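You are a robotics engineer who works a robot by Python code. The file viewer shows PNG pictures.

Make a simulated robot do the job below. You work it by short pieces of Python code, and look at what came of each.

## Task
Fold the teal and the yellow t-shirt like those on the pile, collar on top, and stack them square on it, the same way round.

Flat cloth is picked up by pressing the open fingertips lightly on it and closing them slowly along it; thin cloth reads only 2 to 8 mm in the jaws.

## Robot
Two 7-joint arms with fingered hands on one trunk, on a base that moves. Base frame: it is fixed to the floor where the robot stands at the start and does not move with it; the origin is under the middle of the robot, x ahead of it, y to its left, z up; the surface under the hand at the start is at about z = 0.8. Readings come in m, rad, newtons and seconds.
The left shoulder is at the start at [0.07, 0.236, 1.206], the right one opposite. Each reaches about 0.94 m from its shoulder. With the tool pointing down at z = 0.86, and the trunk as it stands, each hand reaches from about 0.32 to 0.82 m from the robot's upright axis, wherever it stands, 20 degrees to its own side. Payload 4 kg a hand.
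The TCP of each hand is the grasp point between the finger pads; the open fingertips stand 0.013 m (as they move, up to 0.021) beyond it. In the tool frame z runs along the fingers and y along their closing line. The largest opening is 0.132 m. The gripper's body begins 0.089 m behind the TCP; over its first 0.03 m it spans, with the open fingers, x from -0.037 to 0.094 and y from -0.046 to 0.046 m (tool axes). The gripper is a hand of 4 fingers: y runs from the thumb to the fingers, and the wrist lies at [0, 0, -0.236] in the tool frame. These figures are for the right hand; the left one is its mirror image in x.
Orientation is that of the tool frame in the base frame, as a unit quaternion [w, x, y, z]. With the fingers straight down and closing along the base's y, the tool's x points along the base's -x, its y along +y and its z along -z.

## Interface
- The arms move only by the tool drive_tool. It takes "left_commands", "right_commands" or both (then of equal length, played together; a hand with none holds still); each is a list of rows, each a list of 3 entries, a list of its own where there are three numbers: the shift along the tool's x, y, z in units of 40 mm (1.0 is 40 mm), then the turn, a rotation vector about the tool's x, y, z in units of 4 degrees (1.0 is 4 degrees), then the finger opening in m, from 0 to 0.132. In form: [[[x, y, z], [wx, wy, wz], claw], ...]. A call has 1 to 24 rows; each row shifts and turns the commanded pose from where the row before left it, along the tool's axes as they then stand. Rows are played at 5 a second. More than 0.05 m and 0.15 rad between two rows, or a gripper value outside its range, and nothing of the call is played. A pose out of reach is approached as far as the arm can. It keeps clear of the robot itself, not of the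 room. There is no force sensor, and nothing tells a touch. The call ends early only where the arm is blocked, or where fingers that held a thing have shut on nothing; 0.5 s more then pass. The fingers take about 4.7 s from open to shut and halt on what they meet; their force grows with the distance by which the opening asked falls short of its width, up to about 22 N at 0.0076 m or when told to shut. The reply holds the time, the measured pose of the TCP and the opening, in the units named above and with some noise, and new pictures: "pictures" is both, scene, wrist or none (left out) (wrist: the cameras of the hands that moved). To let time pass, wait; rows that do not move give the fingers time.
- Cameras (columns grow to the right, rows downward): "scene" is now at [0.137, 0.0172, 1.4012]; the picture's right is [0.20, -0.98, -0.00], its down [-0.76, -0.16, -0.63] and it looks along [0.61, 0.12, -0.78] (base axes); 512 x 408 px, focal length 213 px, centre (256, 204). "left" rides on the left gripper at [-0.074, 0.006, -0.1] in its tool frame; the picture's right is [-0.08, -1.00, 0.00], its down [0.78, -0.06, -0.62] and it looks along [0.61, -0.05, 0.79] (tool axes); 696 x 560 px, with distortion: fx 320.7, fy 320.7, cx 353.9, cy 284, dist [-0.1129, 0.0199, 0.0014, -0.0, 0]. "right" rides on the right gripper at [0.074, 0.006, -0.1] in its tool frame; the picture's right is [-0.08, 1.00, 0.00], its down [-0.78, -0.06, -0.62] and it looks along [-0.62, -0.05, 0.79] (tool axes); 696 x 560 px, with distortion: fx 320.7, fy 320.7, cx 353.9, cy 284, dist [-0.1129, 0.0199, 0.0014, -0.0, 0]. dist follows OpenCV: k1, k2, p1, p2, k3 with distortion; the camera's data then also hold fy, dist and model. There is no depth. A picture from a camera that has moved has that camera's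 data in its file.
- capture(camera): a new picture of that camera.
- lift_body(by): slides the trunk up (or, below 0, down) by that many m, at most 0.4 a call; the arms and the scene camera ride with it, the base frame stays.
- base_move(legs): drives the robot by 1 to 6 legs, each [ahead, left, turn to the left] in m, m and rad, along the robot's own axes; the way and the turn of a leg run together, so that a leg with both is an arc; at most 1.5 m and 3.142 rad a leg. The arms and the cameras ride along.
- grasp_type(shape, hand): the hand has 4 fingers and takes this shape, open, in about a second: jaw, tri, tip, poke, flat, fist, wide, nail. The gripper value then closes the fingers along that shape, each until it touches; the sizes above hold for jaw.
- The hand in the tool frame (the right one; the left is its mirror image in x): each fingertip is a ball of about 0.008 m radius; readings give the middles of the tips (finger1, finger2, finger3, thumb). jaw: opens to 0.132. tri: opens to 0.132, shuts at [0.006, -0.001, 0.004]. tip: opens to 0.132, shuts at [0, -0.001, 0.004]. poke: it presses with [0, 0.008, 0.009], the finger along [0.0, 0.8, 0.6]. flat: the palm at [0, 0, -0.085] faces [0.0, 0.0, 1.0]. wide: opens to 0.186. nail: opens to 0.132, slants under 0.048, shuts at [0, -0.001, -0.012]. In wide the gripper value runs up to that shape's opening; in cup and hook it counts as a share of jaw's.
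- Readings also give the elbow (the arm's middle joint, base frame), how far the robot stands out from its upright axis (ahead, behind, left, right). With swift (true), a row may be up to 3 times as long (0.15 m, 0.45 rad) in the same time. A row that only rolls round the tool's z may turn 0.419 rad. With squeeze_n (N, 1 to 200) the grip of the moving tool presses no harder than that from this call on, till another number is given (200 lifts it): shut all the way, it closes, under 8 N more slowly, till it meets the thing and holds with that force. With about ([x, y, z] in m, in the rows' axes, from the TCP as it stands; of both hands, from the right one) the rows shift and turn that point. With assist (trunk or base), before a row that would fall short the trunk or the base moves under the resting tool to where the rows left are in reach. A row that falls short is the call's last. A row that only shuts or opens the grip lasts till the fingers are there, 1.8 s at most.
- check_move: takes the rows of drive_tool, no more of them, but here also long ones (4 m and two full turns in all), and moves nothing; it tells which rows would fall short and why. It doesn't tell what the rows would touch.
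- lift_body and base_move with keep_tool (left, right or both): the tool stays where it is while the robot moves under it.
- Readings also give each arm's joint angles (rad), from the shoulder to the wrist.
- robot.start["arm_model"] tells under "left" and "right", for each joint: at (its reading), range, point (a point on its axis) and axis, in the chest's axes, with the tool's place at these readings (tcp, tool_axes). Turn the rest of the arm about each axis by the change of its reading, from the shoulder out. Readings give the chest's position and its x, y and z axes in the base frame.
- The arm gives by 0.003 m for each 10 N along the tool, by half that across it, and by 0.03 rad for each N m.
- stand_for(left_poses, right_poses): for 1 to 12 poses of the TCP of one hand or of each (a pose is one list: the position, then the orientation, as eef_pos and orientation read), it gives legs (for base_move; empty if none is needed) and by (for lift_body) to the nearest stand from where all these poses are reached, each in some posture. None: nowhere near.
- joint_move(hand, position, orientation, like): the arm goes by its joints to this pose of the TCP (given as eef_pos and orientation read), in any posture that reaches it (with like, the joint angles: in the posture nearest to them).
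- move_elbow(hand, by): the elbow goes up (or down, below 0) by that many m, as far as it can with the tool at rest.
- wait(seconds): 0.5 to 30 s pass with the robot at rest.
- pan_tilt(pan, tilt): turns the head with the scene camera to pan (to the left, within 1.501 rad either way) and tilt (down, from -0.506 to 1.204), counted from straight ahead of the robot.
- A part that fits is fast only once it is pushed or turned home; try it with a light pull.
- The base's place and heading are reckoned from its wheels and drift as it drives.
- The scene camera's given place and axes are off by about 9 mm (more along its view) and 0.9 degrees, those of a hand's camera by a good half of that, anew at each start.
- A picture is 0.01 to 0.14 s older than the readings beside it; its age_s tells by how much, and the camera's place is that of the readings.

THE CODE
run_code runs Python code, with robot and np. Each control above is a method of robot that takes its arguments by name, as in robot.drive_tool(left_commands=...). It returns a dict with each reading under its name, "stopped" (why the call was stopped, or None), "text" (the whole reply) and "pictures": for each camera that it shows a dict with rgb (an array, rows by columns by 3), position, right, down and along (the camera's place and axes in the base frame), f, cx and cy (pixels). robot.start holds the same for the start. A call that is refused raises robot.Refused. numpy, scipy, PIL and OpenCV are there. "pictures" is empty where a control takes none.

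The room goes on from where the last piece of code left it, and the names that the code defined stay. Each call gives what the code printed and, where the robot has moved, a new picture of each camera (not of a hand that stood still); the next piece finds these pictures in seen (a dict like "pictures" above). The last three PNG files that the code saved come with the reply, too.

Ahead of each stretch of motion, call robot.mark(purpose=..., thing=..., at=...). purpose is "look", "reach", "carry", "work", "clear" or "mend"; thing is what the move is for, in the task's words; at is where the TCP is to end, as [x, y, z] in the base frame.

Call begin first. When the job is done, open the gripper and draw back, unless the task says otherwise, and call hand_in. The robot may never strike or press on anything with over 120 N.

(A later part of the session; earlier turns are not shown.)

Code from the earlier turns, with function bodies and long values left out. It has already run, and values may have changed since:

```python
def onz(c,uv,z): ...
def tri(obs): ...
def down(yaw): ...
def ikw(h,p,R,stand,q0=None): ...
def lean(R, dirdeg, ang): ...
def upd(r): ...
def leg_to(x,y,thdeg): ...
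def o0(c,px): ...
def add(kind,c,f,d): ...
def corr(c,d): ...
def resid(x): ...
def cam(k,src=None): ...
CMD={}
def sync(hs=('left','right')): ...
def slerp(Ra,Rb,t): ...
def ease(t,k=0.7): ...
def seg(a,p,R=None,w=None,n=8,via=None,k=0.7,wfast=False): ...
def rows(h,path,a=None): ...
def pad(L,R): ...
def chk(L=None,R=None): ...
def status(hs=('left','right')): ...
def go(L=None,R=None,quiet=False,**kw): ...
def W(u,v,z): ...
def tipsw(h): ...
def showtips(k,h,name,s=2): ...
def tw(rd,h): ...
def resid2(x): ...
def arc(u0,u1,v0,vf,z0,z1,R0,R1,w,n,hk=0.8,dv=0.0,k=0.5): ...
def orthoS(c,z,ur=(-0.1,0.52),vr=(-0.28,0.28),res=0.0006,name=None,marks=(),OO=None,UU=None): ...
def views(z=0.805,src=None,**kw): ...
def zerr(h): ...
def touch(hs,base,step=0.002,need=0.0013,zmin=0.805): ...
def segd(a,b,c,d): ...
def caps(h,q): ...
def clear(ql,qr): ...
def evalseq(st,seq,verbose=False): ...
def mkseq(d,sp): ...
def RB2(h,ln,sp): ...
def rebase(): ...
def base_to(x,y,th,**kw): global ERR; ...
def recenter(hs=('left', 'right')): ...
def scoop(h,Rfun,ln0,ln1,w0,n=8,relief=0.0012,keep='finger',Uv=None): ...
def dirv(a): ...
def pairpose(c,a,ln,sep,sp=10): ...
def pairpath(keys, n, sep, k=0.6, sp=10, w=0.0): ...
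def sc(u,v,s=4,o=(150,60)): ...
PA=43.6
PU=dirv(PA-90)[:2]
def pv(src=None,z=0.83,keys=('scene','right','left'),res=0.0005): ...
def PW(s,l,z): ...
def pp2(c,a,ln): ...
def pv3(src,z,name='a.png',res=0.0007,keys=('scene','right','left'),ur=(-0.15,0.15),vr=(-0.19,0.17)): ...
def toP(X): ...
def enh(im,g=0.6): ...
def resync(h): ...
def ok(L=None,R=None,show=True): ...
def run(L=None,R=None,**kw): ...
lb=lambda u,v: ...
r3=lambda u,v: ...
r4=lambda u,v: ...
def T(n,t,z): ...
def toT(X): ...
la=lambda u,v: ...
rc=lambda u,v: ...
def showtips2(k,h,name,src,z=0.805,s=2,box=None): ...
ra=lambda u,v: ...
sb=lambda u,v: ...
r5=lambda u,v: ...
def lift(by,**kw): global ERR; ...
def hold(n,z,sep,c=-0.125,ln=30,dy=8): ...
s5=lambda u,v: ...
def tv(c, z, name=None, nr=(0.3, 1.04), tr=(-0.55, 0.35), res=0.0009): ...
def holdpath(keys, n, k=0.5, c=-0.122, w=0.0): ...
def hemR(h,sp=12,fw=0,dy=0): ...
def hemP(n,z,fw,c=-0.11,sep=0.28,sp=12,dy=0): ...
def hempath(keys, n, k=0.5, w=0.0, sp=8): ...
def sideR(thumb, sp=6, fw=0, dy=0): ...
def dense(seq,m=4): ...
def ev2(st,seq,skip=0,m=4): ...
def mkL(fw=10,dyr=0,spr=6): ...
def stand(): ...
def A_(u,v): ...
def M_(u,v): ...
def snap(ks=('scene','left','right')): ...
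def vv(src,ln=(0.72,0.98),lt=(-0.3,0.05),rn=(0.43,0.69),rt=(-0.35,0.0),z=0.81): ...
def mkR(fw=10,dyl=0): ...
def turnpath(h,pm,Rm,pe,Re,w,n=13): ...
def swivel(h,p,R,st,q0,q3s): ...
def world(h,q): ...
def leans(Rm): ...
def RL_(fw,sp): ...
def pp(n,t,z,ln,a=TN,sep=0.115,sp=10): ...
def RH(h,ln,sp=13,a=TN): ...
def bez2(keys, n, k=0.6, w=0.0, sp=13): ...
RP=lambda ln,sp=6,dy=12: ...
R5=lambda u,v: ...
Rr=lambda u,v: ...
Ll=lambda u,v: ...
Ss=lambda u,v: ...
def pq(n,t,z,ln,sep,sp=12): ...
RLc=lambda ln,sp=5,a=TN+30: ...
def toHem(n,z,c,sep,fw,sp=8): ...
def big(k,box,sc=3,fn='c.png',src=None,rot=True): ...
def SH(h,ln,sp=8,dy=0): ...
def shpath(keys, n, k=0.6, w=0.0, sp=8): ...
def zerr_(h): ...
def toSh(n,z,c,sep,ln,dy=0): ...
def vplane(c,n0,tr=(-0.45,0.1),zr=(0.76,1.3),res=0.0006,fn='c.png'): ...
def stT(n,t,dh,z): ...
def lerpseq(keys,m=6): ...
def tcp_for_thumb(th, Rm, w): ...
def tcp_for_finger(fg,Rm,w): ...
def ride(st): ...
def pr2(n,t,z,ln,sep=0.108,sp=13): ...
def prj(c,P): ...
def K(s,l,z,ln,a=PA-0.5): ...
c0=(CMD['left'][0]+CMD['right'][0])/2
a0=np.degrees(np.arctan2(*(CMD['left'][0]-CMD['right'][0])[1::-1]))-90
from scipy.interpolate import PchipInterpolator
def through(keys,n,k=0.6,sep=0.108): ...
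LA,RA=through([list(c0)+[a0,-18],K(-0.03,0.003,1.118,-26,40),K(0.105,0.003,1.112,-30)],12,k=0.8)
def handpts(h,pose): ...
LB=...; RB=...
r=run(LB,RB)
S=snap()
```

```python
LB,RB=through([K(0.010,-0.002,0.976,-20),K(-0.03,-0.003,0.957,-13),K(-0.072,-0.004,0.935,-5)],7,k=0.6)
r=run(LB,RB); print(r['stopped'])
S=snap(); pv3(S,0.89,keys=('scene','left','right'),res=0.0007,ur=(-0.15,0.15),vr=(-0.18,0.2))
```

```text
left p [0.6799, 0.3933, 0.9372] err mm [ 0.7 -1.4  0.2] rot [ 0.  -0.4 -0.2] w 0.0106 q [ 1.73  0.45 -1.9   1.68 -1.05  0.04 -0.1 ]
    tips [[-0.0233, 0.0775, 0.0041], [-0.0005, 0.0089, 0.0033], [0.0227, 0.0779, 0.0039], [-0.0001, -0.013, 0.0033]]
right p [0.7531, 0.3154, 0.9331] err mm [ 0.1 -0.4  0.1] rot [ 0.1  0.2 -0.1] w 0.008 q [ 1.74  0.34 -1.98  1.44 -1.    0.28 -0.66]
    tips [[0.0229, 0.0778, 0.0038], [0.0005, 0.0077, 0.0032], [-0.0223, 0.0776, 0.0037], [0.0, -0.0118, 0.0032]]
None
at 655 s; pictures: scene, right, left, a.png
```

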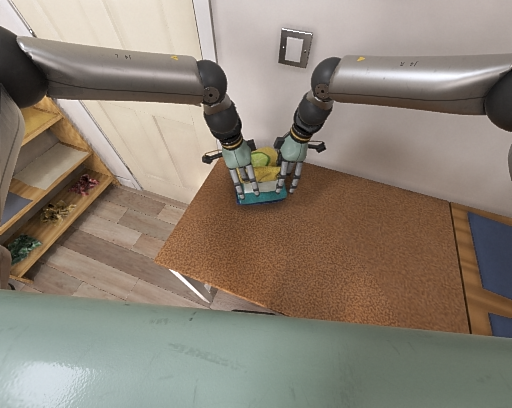

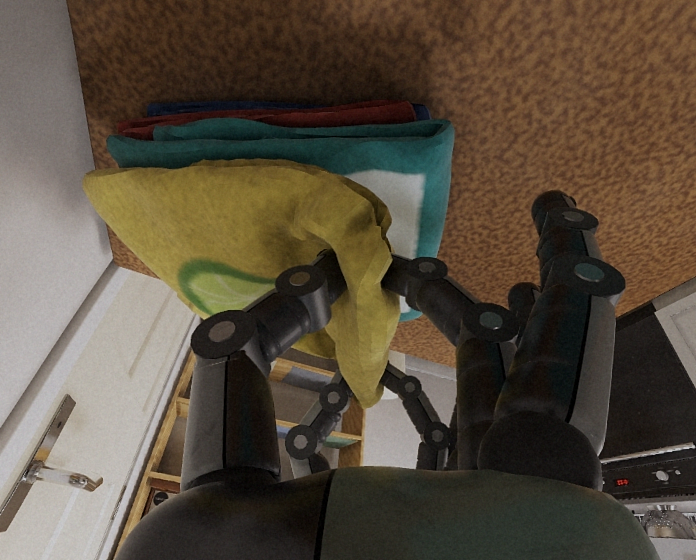

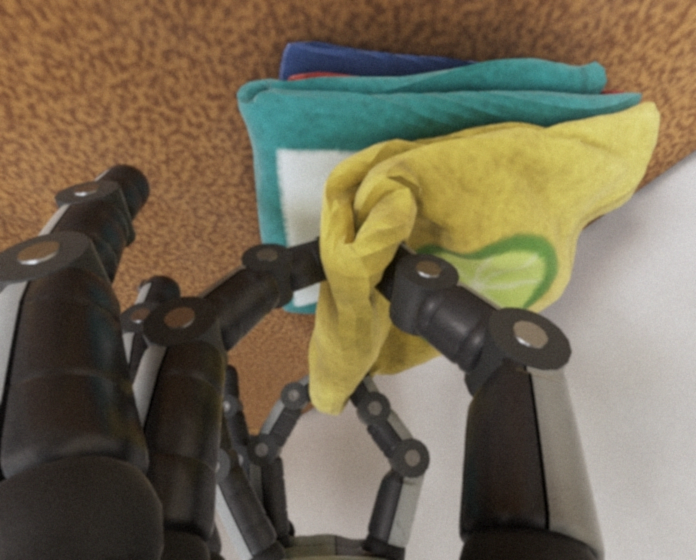

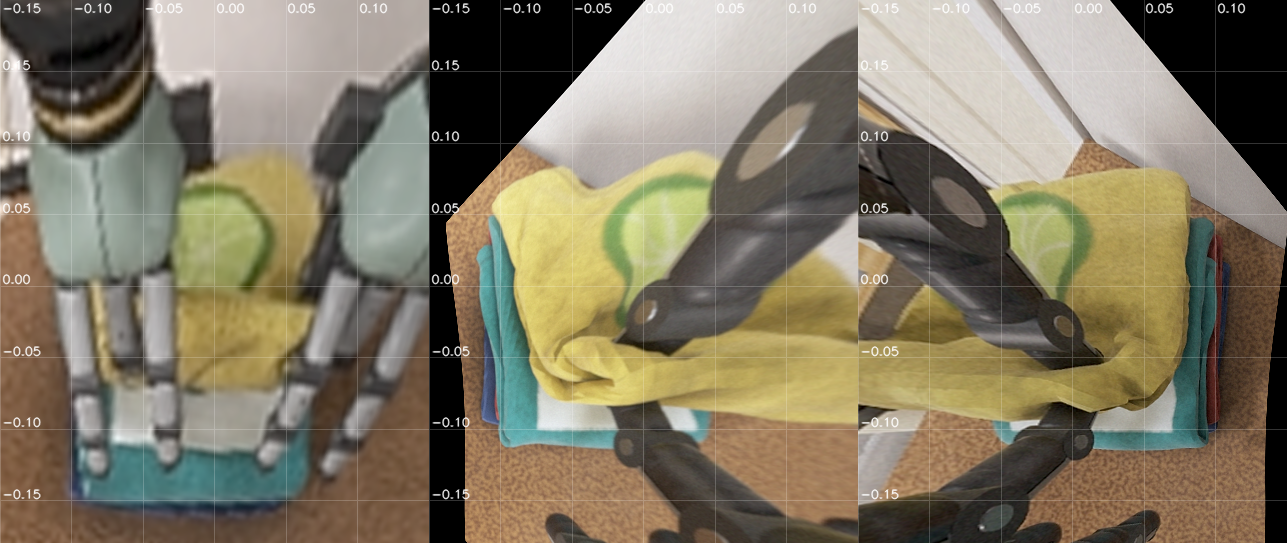

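```python
LB,RB=through([K(-0.072,-0.004,0.935,-5),K(-0.09,-0.004,0.927,-2),K(-0.108,-0.004,0.92,0)],5,k=0.6)
r=run(LB,RB); print(r['stopped'])
S=snap(); pv3(S,0.89,keys=('scene','left','right'),res=0.0007,ur=(-0.15,0.15),vr=(-0.18,0.2))
```

```text
left p [0.6535, 0.3686, 0.9219] err mm [ 0.4 -1.2 -0.1] rot [ 0.2 -0.1 -0.2] w 0.0103 q [ 1.7   0.45 -1.91  1.72 -1.05  0.08 -0.06]
    tips [[-0.0233, 0.0775, 0.0041], [-0.0005, 0.0082, 0.0044], [0.0227, 0.0779, 0.0039], [-0.0001, -0.013, 0.0033]]
right p [0.727, 0.2896, 0.9185] err mm [ 0.1 -1.4  0.5] rot [ 0.   0.1 -0.1] w 0.0076 q [ 1.72  0.37 -1.98  1.5  -1.04  0.3  -0.64]
    tips [[0.0229, 0.0778, 0.0038], [0.0005, 0.0077, 0.0032], [-0.0223, 0.0776, 0.0037], [0.0, -0.0118, 0.0032]]
None
at 659 s; pictures: scene, right, left, a.png
```

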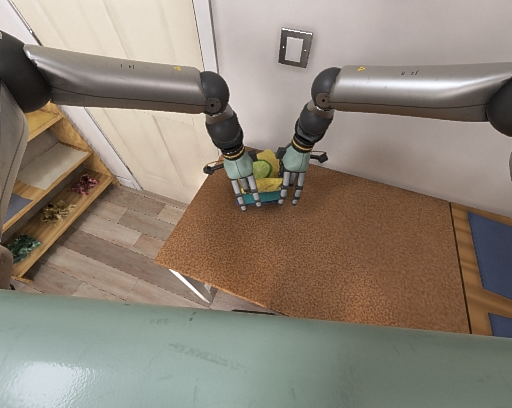

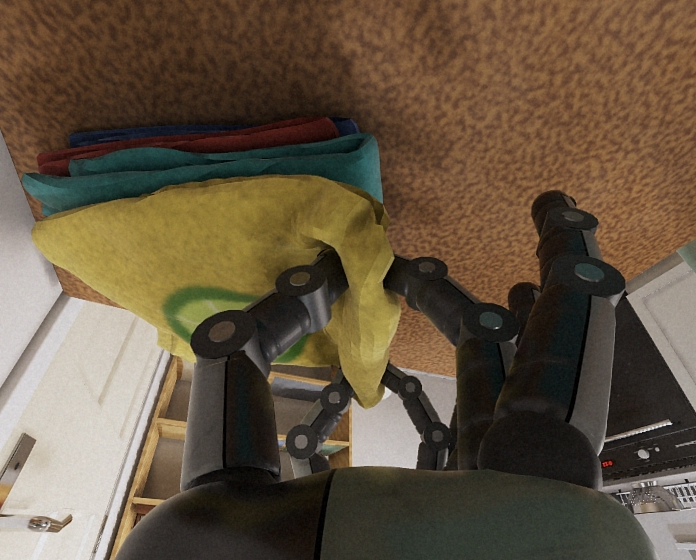

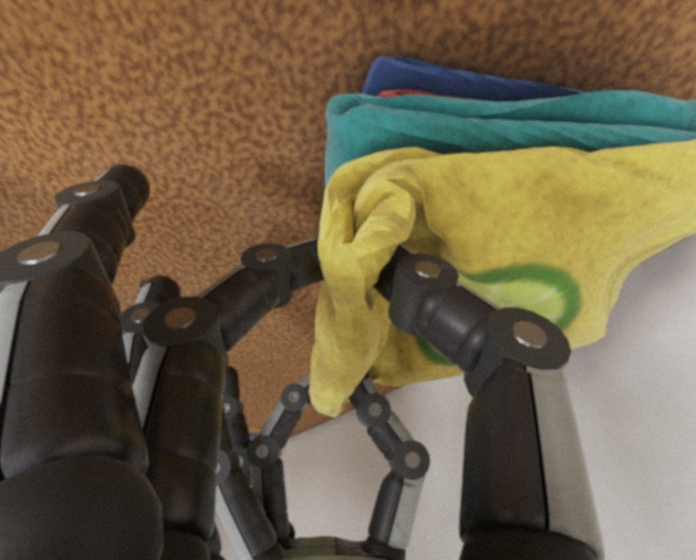

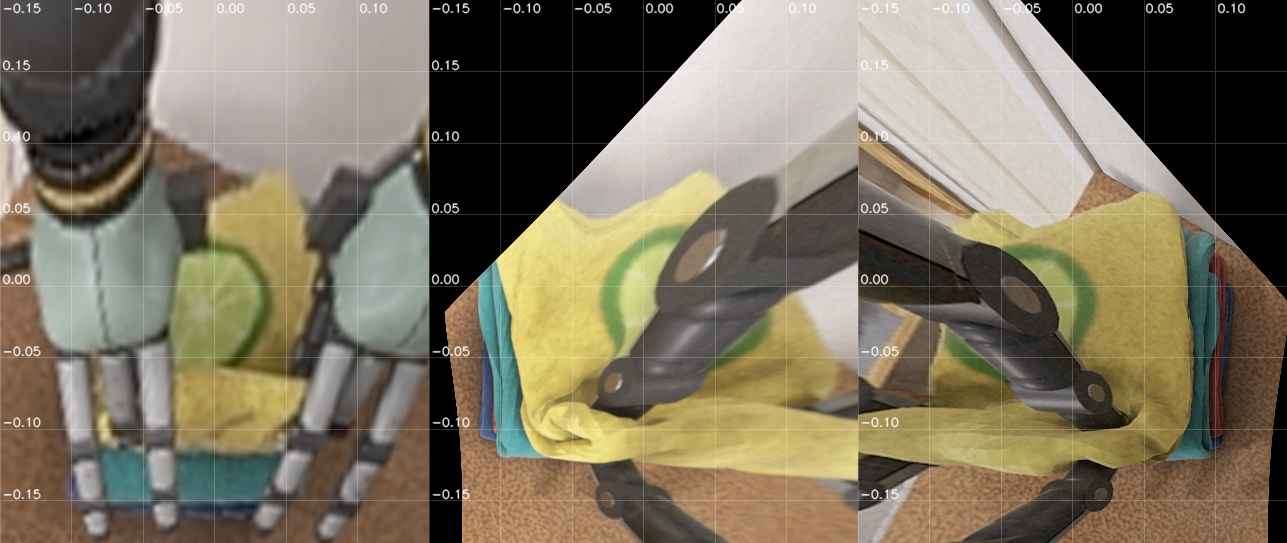

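```python
big('scene',(220,130,320,215),10,'c.png',rot=False); big('right',(0,100,400,420),2.8,'a.png',rot=False); big('left',(300,40,696,420),2.6,'b.png',rot=False)
```

```text
at 659 s; pictures: c.png, a.png, b.png
```

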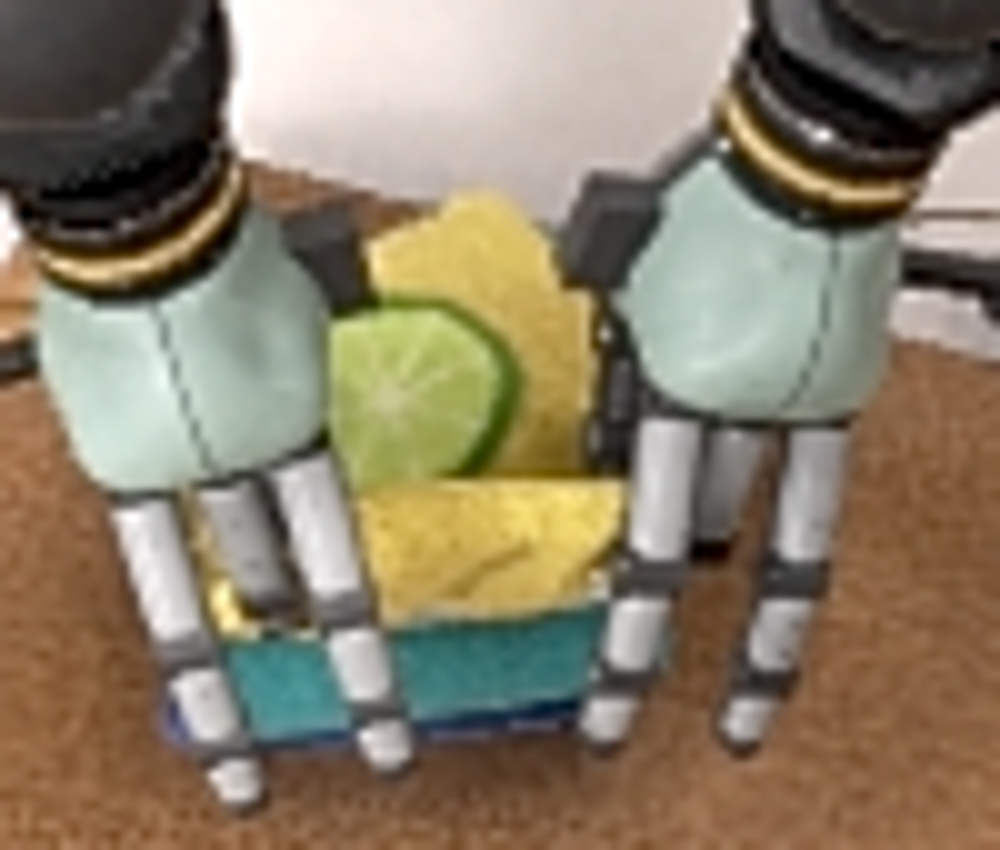

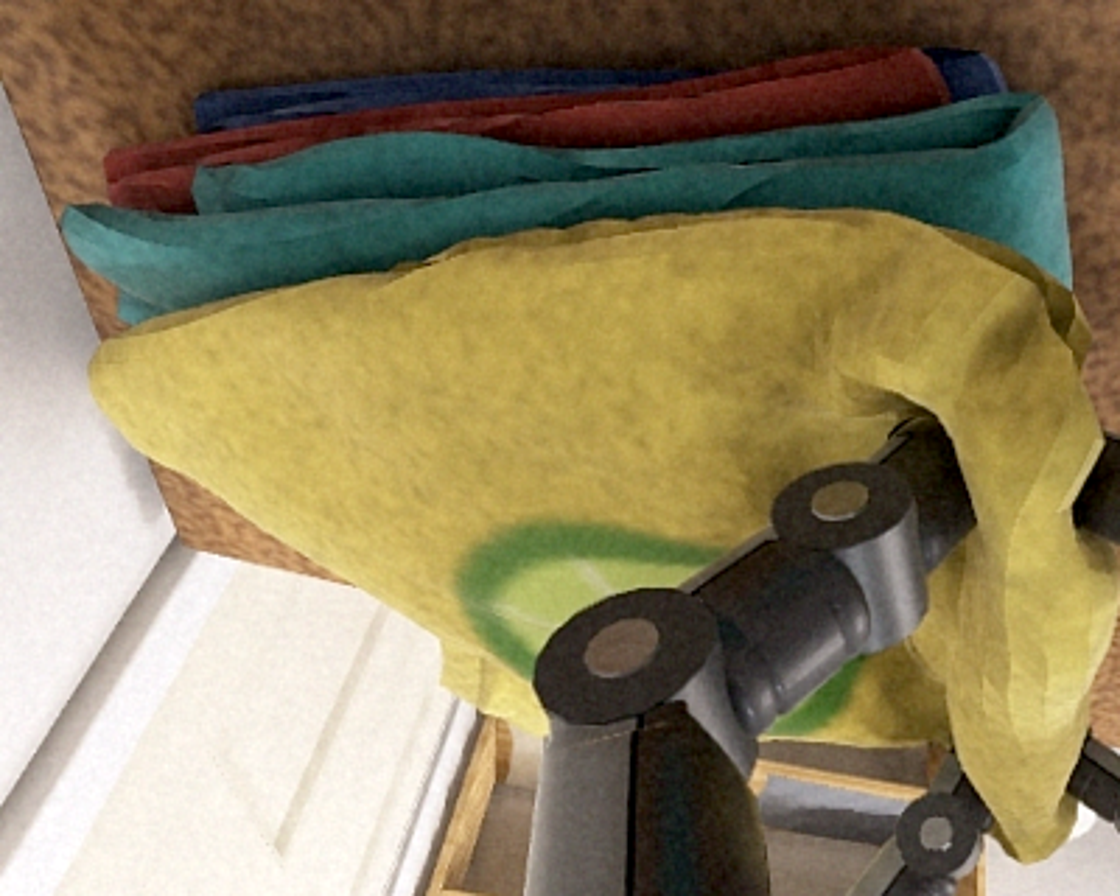

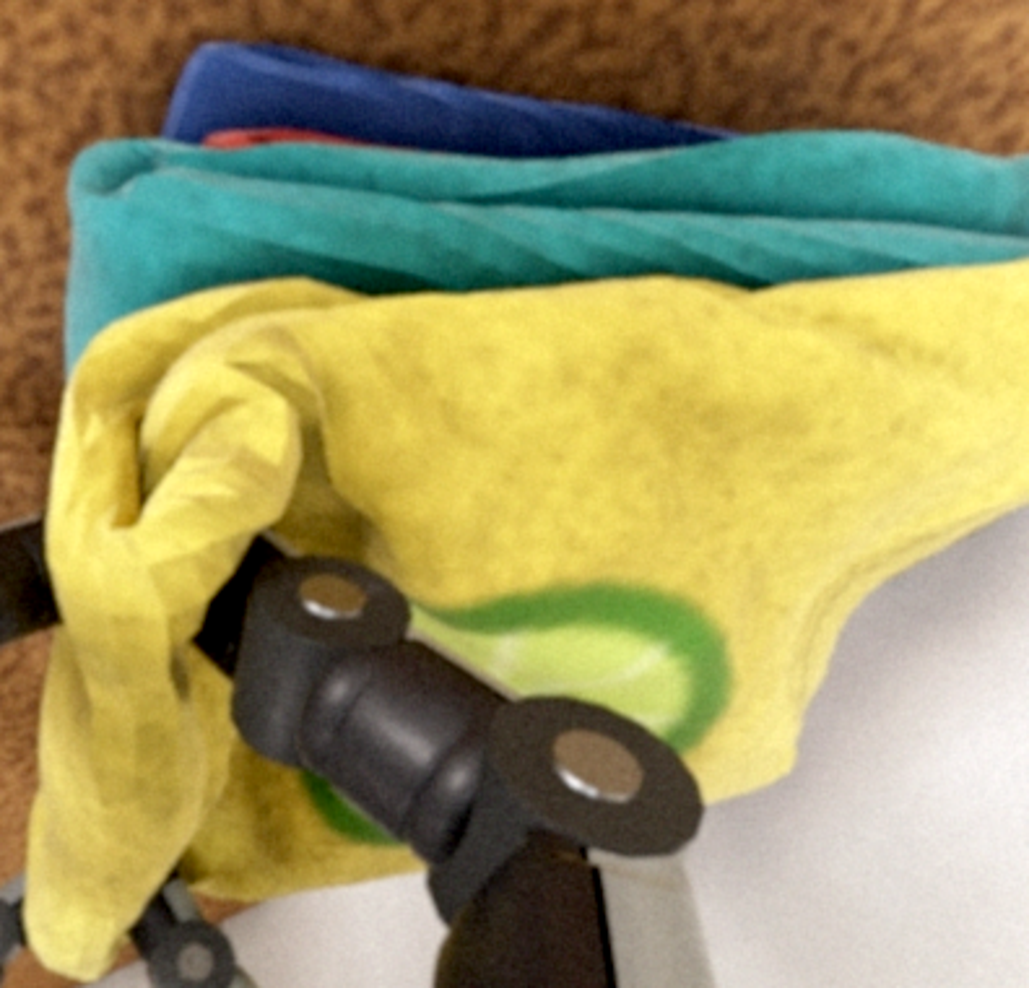

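```python
cl=cam('left',S); cr=cam('right',S); cs=cam('scene',S)
for nm,obs in (('R corner s-r',[(cs,np.array([269,149.5])),(cr,np.array([33,232]))]),
               ('R corner s-l',[(cs,np.array([268.5,149.5])),(cl,np.array([604,336]))]),
               ('R corner l-r',[(cr,np.array([33,232])),(cl,np.array([604,336]))]),
               ('print top',[(cr,np.array([164,310])),(cl,np.array([581,298]))]),
               ('print top s-r',[(cr,np.array([164,310])),(cs,np.array([262.5,160]))]),
               ('print top s-l',[(cl,np.array([581,298])),(cs,np.array([259,160]))]),
               ):
    X,e=tri(obs); print(nm,toP(X),e)
print(toP(np.array(cl['position'])),toP(np.array(cr['position'])),toP(np.array(cs['position'])))
```

```text
R corner s-r [0.092 0.053 0.869] [array([-0.1,  0.7]), array([-5.1,  1.6])]
R corner s-l [0.087 0.048 0.883] [array([-0.4, -0.8]), array([-5. , -1.7])]
R corner l-r [0.092 0.053 0.875] [array([-10.5,   8.2]), array([-7.9, -6.6])]
print top [ 0.026 -0.008  0.891] [array([-3.8,  3.3]), array([-4.7, -3.4])]
print top s-r [0.009 0.01  0.903] [array([-3.1,  1.9]), array([-0. ,  0.6])]
print top s-l [0.037 0.002 0.883] [array([-4.4, -1.7]), array([-0.3, -0.7])]
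[-0.112 -0.141  1.   ] [-0.114  0.153  1.006] [-0.514 -0.111  1.456]
at 659 s; pictures: none, as the robot has not moved
```

```python
L0,R0=through([K(-0.108,-0.004,0.92,0),K(-0.107,-0.003,0.908,-2),K(-0.106,-0.003,0.897,-4)],4,k=0.6)
ds=dirv(PA); pl=L0[-1][0]; pr=R0[-1][0]
L1=seg(L0[-1],pl-0.016*ds+[0,0,0.002],None,0.04,n=6,k=0.0); R1=seg(R0[-1],pr-0.016*ds+[0,0,0.002],None,0.04,n=6,k=0.0)
pp=pairpose(PW(-0.135,-0.003,1.0),PA-0.5,-12,0.15,13)
L2=seg(L1[-1],pp['left'][0],pp['left'][1],0.04,n=8,via=[pl-0.022*ds+[0,0,0.05]]); R2=seg(R1[-1],pp['right'][0],pp['right'][1],0.04,n=8,via=[pr-0.022*ds+[0,0,0.05]])
r=run(L0,R0)
robot.mark(purpose='clear',thing='folded yellow t-shirt',at=pp['left'][0].tolist())
r=run(L1+L2,R1+R2); print(r['stopped'])
S=snap(); pv3(S,0.89,keys=('scene','left','right'),res=0.0007,ur=(-0.15,0.15),vr=(-0.18,0.2))
```

```text
left p [0.6555, 0.3691, 0.8989] err mm [ 0.2 -1.4 -0.1] rot [-0.1  0.2 -0.3] w 0.0103 q [ 1.67  0.45 -1.93  1.74 -1.02 -0.02 -0.06]
    tips [[-0.0233, 0.0775, 0.0041], [-0.0005, 0.0082, 0.0044], [0.0227, 0.0779, 0.0039], [-0.0001, -0.013, 0.0033]]
right p [0.7291, 0.2902, 0.8953] err mm [ 0.  -1.4  0.3] rot [-0.   0.2 -0.1] w 0.0076 q [ 1.7   0.39 -2.02  1.55 -0.95  0.21 -0.62]
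    tips [[0.0229, 0.0778, 0.0038], [0.0005, 0.0077, 0.0032], [-0.0223, 0.0776, 0.0037], [0.0, -0.0118, 0.0032]]
left p [0.6199, 0.3651, 1.0024] err mm [-0.  -0.7  0.4] rot [ 0.1  0.2 -0.2] w 0.0395 q [ 1.86  0.54 -1.84  2.06 -1.17 -0.08  0.15]
    tips [[-0.0229, 0.1022, -0.0127], [-0.0009, 0.0278, 0.0049], [0.023, 0.1027, -0.012], [-0.0004, -0.0301, 0.0041]]
right p [0.7228, 0.2555, 0.9984] err mm [ 0.4 -0.8  0.4] rot [-0.3  0.  -0.1] w 0.0388 q [ 1.88  0.6  -1.92  1.88 -1.03  0.13 -0.53]
    tips [[0.0228, 0.1016, -0.0127], [-0.0006, 0.028, 0.0046], [-0.0234, 0.1032, -0.0117], [0.0, -0.029, 0.0049]]
None
at 667 s; pictures: scene, right, left, a.png
```

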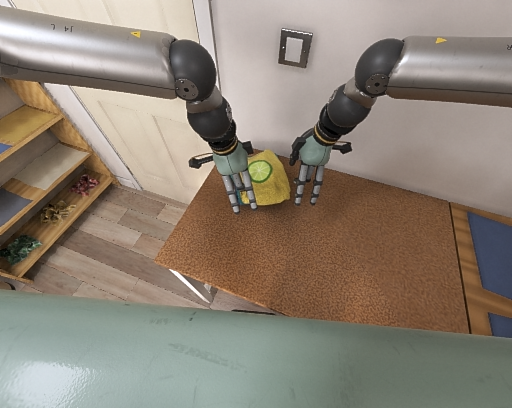

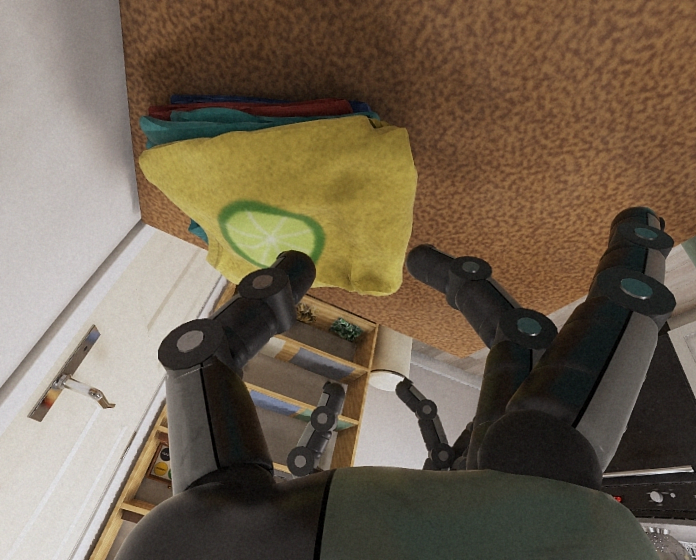

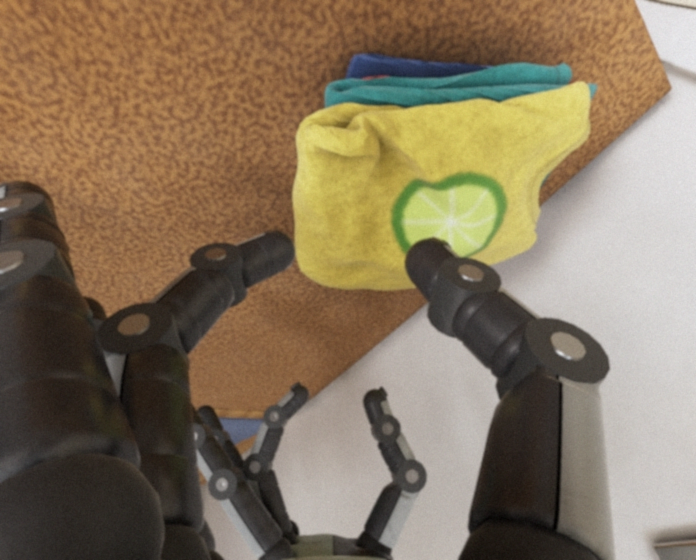

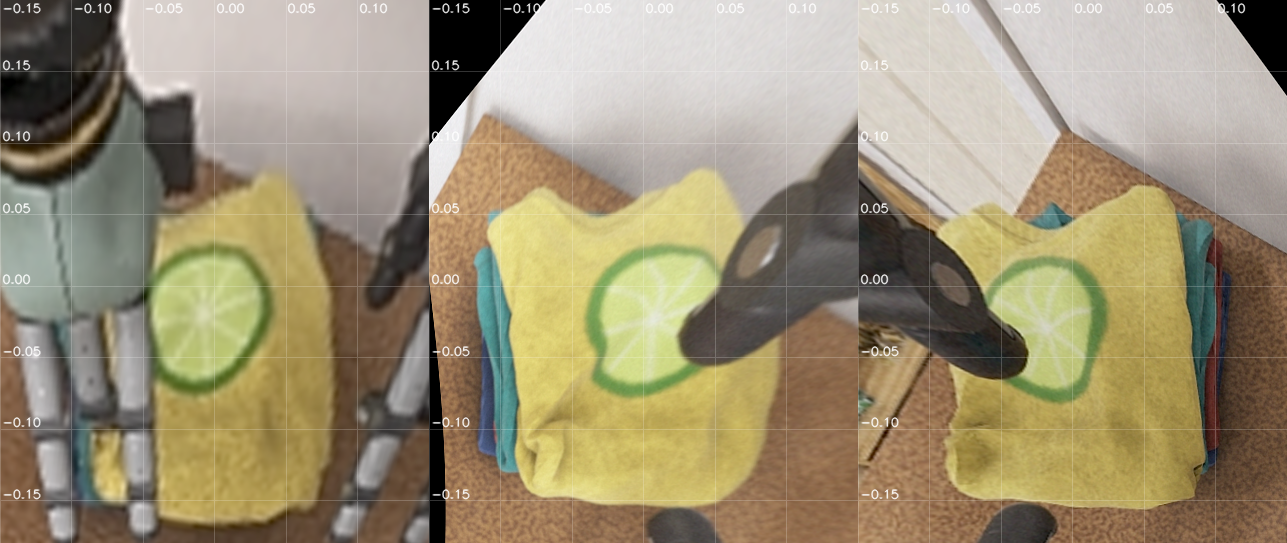

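```python
pR=PW(0.02,0.035,1.045); RRl=lean(lean(down(PA+90),PA+90,5),PA+180,5)
pL=PW(-0.17,-0.11,1.02)
Rp=seg('right',pR,RRl,0.04,n=8); Lp=seg('left',pL,None,0.04,n=8)
print(evalseq(stand(),[(l[:2],r[:2]) for l,r in zip(Lp,Rp)]))
for k,(q,r_) in handpts('right',Rp[-1]).items(): print(k,toT(q),round(toT(q)[0]+r_,3))
robot.mark(purpose='look',thing='collar of the yellow t-shirt',at=pR.tolist())
r=run(Lp,Rp); print(r['stopped'])
S=snap(); pv3(S,0.885,keys=('scene','right'),res=0.0005,ur=(-0.15,0.15),vr=(-0.18,0.2))
```

```text
[(0, 0, 104), (0, 0, 106), (0, 0, 112), (0, 0, 125), (0, 0, 144), (0, 0, 155), (0, 5, 135), (0, 34, 143)]
cam [0.922 0.12  1.138] 0.95
thumbk [0.932 0.217 1.09 ] 0.946
thumbb [0.935 0.212 1.15 ] 0.953
body [0.894 0.187 1.174] 0.954
wrist [0.906 0.183 1.279] 0.966
tip [0.888 0.197 1.04 ] 0.896
['right hand would fall short: row 8 (row 8: joint 3 at its end (1 is at the shoulder); short by 0.012 m and 0.035 rad; another posture of the arm reaches the last pose; with assist the robot looks for a place from which the rows are in reach)']
Traceback (most recent call last):
  File "code256", line 7, in <module>
    r=run(Lp,Rp); print(r['stopped'])
  File "code60", line 15, in run
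    if not ok(L,R): raise RuntimeError('not in reach; nothing moved')
                    ^^^^^^^^^^^^^^^^^^^^^^^^^^^^^^^^^^^^^^^^^^^^^^^^^
RuntimeError: not in reach; nothing moved
at 667 s; pictures: scene
```

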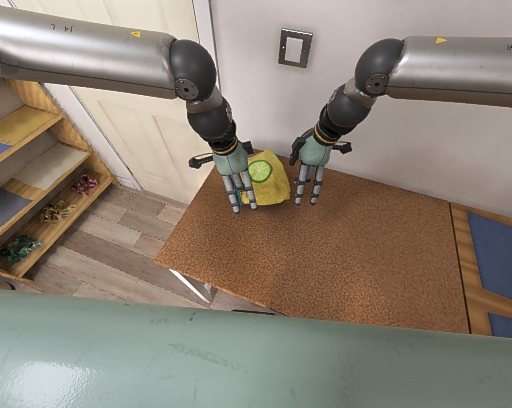

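```python
pR=PW(0.05,0.02,1.03); RRl=lean(lean(down(PA+90),PA+90,8),PA+180,-12)
Rp=seg('right',pR,RRl,0.04,n=8); Lp=seg('left',pL,None,0.04,n=8)
print(evalseq(stand(),[(l[:2],r[:2]) for l,r in zip(Lp,Rp)]))
for k,(q,r_) in handpts('right',Rp[-1]).items(): print(k,toT(q),round(toT(q)[0]+r_,3))
robot.mark(purpose='look',thing='collar of the yellow t-shirt',at=pR.tolist())
r=run(Lp,Rp); print(r['stopped'])
S=snap(); pv3(S,0.885,keys=('scene','right'),res=0.0005,ur=(-0.15,0.15),vr=(-0.18,0.2))
```

```text
[(0, 0, 104), (0, 0, 104), (0, 0, 109), (0, 0, 121), (0, 0, 139), (0, 0, 158), (0, 0, 175), (0, 0, 171)]
cam [0.92  0.131 1.116] 0.948
thumbk [0.938 0.234 1.09 ] 0.952
thumbb [0.927 0.219 1.147] 0.945
body [0.883 0.19  1.156] 0.943
wrist [0.871 0.166 1.259] 0.931
tip [0.907 0.225 1.029] 0.915
left p [0.5717, 0.3647, 1.0193] err mm [-0.3  0.3 -0.7] rot [ 0.1  0.2 -0.2] w 0.0395 q [ 1.92  0.62 -1.82  2.24 -1.2  -0.06  0.25]
    tips [[-0.0229, 0.1022, -0.0127], [-0.0009, 0.0278, 0.0049], [0.023, 0.1027, -0.012], [-0.0004, -0.0301, 0.0041]]
right p [0.8217, 0.4212, 1.0306] err mm [ 0.7 -0.8  0.6] rot [0.1 0.2 0.2] w 0.0388 q [ 1.85 -0.02 -2.06  0.87 -1.08  0.51 -0.82]
    tips [[0.0228, 0.1016, -0.0127], [-0.0006, 0.028, 0.0046], [-0.0234, 0.1032, -0.0117], [0.0, -0.029, 0.0049]]
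None
at 670 s; pictures: scene, right, left, a.png
```

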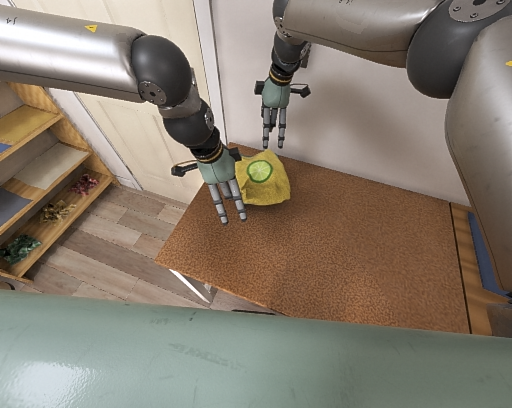

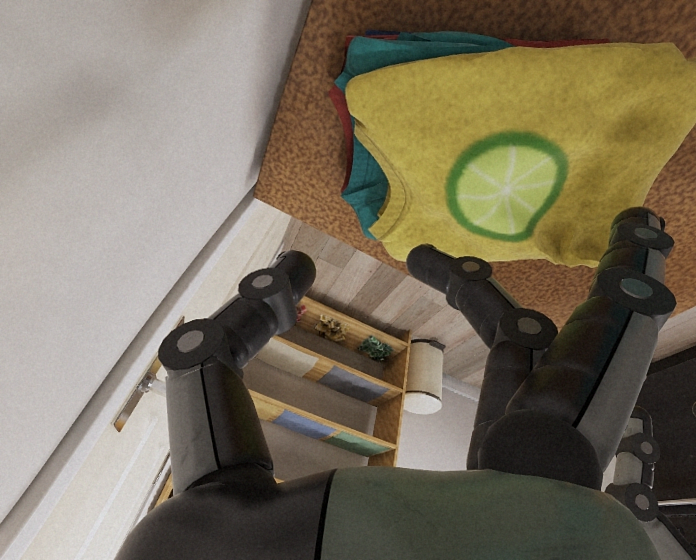

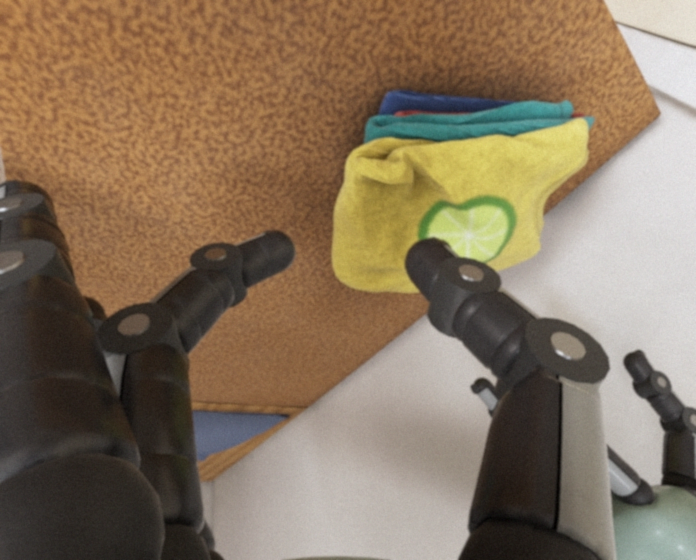

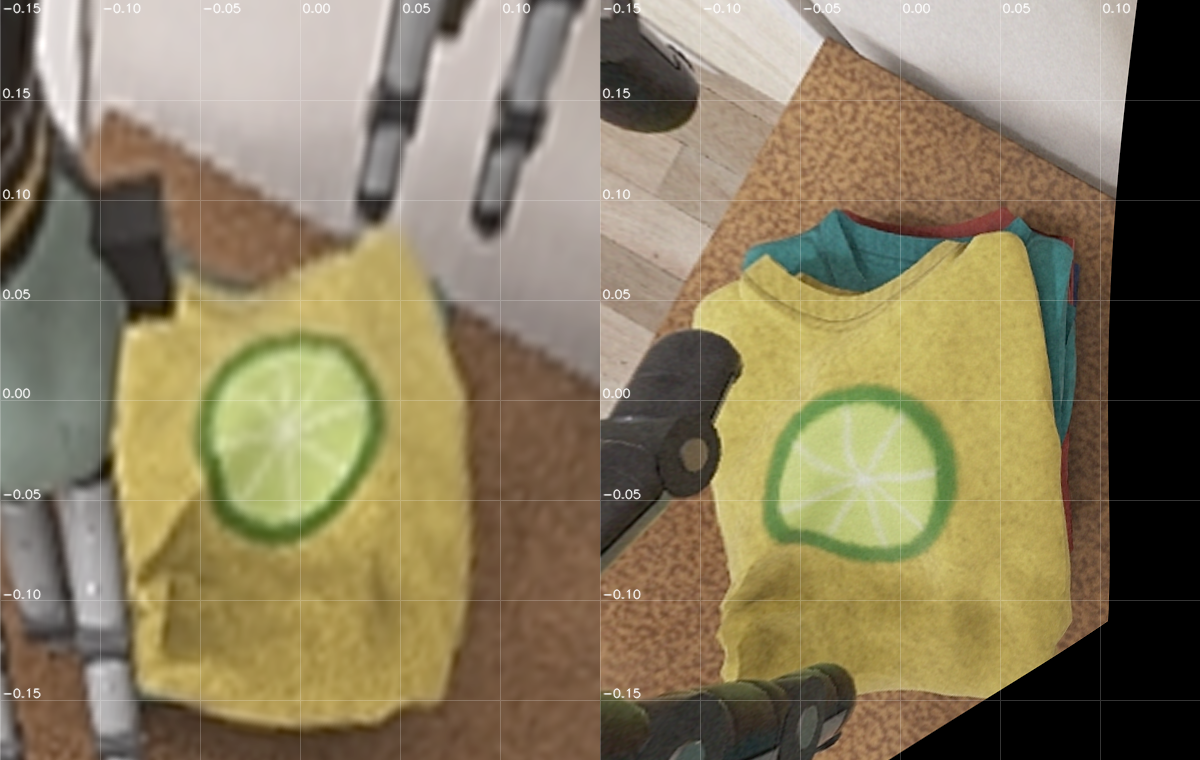

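```python
cl=cam('left',S); cr=cam('right',S); cs=cam('scene',S)
big('right',(310,10,696,300),3,'a.png',rot=False); big('left',(310,70,620,310),3.6,'b.png',rot=False); big('scene',(220,135,305,215),11,'c.png',rot=False)
for nm,obs in (('print c',[(cl,np.array([468,233.])),(cr,np.array([506,189.])),(cs,np.array([259.5,171.]))]),):
    X,e=tri(obs); print(nm,toP(X),e)
```

```text
print c [-0.035 -0.008  0.903] [array([-1.2, -1.2]), array([-0.1,  0.7]), array([ 0.2, -0.4])]
at 670 s; pictures: a.png, b.png, c.png
```

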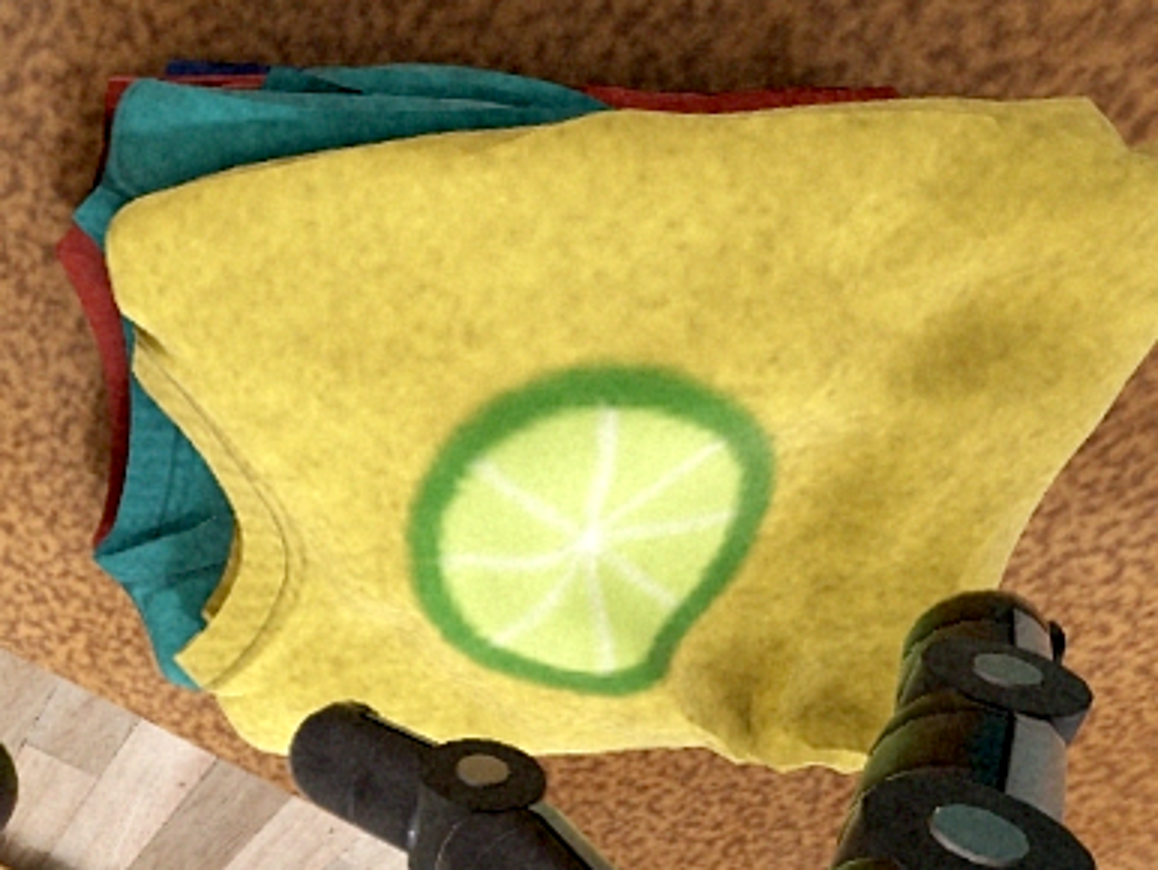

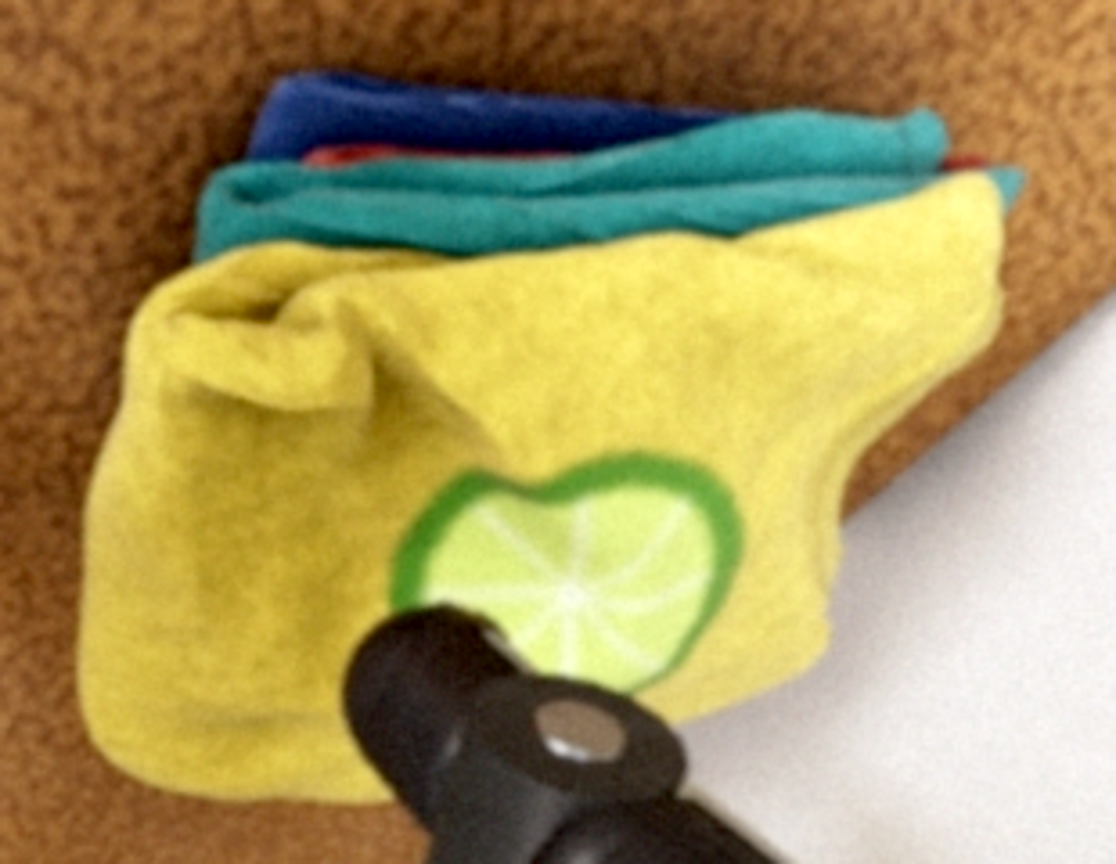

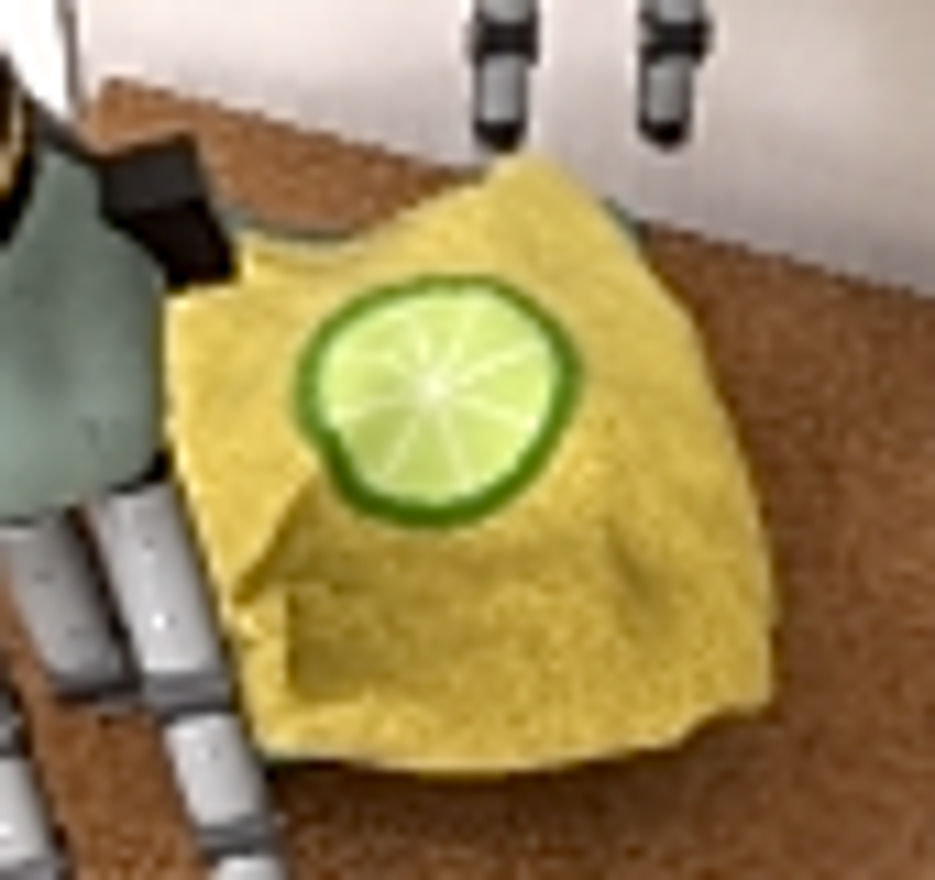

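```python
def uR(x,y): return np.array([310+x/3,10+y/3])
def uL(x,y): return np.array([310+x/3.6,70+y/3.6])
def uS(x,y): return np.array([220+x/11-0.5,135+y/11-0.5])
for nm,obs in (('R shoulder',[(cl,uL(828,640)),(cr,uR(110,235)),(cs,uS(530,155))]),
               ('L neck tip',[(cl,uL(1000,310)),(cr,uR(178,660))]),
               ('L shoulder',[(cl,uL(990,180)),(cr,uR(255,748))]),
               ('neck front',[(cl,uL(828,510)),(cr,uR(285,545))]),
               ('R near corner',[(cl,uL(95,745)),(cr,uR(1090,100)),(cs,uS(772,700))]),
               ('L near corner',[(cl,uL(140,310)),(cs,uS(265,750))]),
               ('teal L shoulder',[(cl,uL(1022,175)),(cr,uR(175,680))]),
               ):
    X,e=tri(obs); print(nm,toP(X),e)
for z in (0.87,0.88,0.89):
    print(z,[toP(onz(cl,uL(x,y),z))[:2] for x,y in ((130,340),(90,500),(78,660))],[toP(onz(cs,uS(x,y),z))[:2] for x,y in ((300,757),(450,772),(650,752))],[toP(onz(cr,uR(x,y),z))[:2] for x,y in ((1000,585),(1080,440),(1155,340))])
print('teal fold',[toP(onz(cl,uL(x,y),0.858))[:2] for x,y in ((200,200),(196,255))],'blue',[toP(onz(cl,uL(x,y),0.81))[:2] for x,y in ((275,85),(250,150))])
```

```text
R shoulder [0.089 0.048 0.881] [array([-4. ,  0.5]), array([-6. ,  7.8]), array([0.6, 0.2])]
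L neck tip [ 0.074 -0.073  0.882] [array([-3.2,  0.5]), array([-1.9,  1.9])]
L shoulder [ 0.048 -0.106  0.883] [array([-2.2,  0.4]), array([-1.2,  1.1])]
neck front [ 0.041 -0.021  0.896] [array([-2.4,  0.5]), array([-2.2,  1.8])]
R near corner [-0.136  0.082  0.858] [array([ 8.1, -5.4]), array([17. , -1.1]), array([1. , 0.6])]
L near corner [-0.146 -0.079  0.889] [array([-0.9, -1. ]), array([ 0.1, -0.3])]
teal L shoulder [ 0.08  -0.099  0.861] [array([-4. ,  0.8]), array([-2.1,  2.1])]
0.87 [array([-0.143, -0.061]), array([-0.151, -0.017]), array([-0.153,  0.038])] [array([-0.139, -0.069]), array([-0.151, -0.025]), array([-0.153,  0.035])] [array([-0.159, -0.029]), array([-0.157,  0.013]), array([-0.16 ,  0.038])]
0.88 [array([-0.145, -0.067]), array([-0.153, -0.025]), array([-0.155,  0.028])] [array([-0.145, -0.069]), array([-0.157, -0.027]), array([-0.159,  0.032])] [array([-0.152, -0.024]), array([-0.15 ,  0.017]), array([-0.153,  0.041])]
0.89 [array([-0.147, -0.073]), array([-0.155, -0.033]), array([-0.157,  0.018])] [array([-0.152, -0.07 ]), array([-0.163, -0.028]), array([-0.166,  0.03 ])] [array([-0.144, -0.018]), array([-0.143,  0.021]), array([-0.145,  0.044])]
teal fold [array([-0.127, -0.086]), array([-0.127, -0.074])] blue [array([-0.099, -0.094]), array([-0.103, -0.078])]
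at 670 s; pictures: none, as the robot has not moved
```

```python
ZT={'left':0.007,'right':0.001}
def tipspose(h,th,fi,l,a=PA,sp=13):
    th=np.array(th,float); fi=np.array(fi,float); D=np.linalg.norm(th-fi); ln=np.degrees(np.arcsin((fi[1]-th[1])/D))
    Rm=RH(h,ln,sp,a); m=(th+fi)/2
    return (PW(m[0],l,m[1]+ZT[h])-Rm@np.array([0,0,0.004]),Rm,max(0.0,D-0.0175))
gL=tipspose('left',(-0.104,0.886),(-0.166,0.866),-0.053); gR=tipspose('right',(-0.089,0.887),(-0.169,0.866),0.054)
print(gL[2],gR[2])
hL=gL[0]+[0,0,0.045]; hR=gR[0]+[0,0,0.045]
Lp=seg('left',hL,gL[1],gL[2],n=11,via=[hL+[0,0,0.05]-0.02*PU.tolist()[0]*np.array([1,-1,0])]); Rp=seg('right',hR,gR[1],gR[2],n=11,via=[PW(-0.10,0.07,1.03)])
print(evalseq(stand(),[(l[:2],r[:2]) for l,r in zip(Lp,Rp)]))
robot.mark(purpose='mend',thing='folded yellow t-shirt',at=gL[0].tolist())
r=run(Lp,Rp); print(r['stopped'])
S=snap(); pv3(S,0.878,keys=('left','right'),res=0.0005,ur=(-0.15,0.15),vr=(-0.22,0.08))
```

```text
0.04764598989960933 0.06521033792700888
[(0, 0, 175), (0, 0, 158), (0, 0, 140), (0, 0, 122), (0, 0, 107), (0, 0, 95), (0, 0, 86), (0, 0, 78), (0, 0, 72), (0, 0, 67), (0, 0, 64)]
left p [0.6359, 0.3466, 0.9324] err mm [ 0.7 -0.5  0.7] rot [-0.1 -0.2 -0.3] w 0.0467 q [ 1.74  0.43 -1.94  2.02 -1.08 -0.35  0.18]
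    tips [[-0.0229, 0.1022, -0.0127], [0.0, 0.0321, 0.0052], [0.023, 0.1027, -0.012], [-0.0009, -0.0344, 0.0042]]
right p [0.7156, 0.2718, 0.9268] err mm [ 0.9 -0.8  0.5] rot [0.  0.1 0.1] w 0.0646 q [ 1.74  0.56 -1.97  1.85 -0.9  -0.05 -0.58]
    tips [[0.0228, 0.1016, -0.0127], [0.0004, 0.04, 0.0055], [-0.0234, 0.1032, -0.0117], [0.0004, -0.0423, 0.0038]]
None
at 673 s; pictures: scene, right, left, a.png
```

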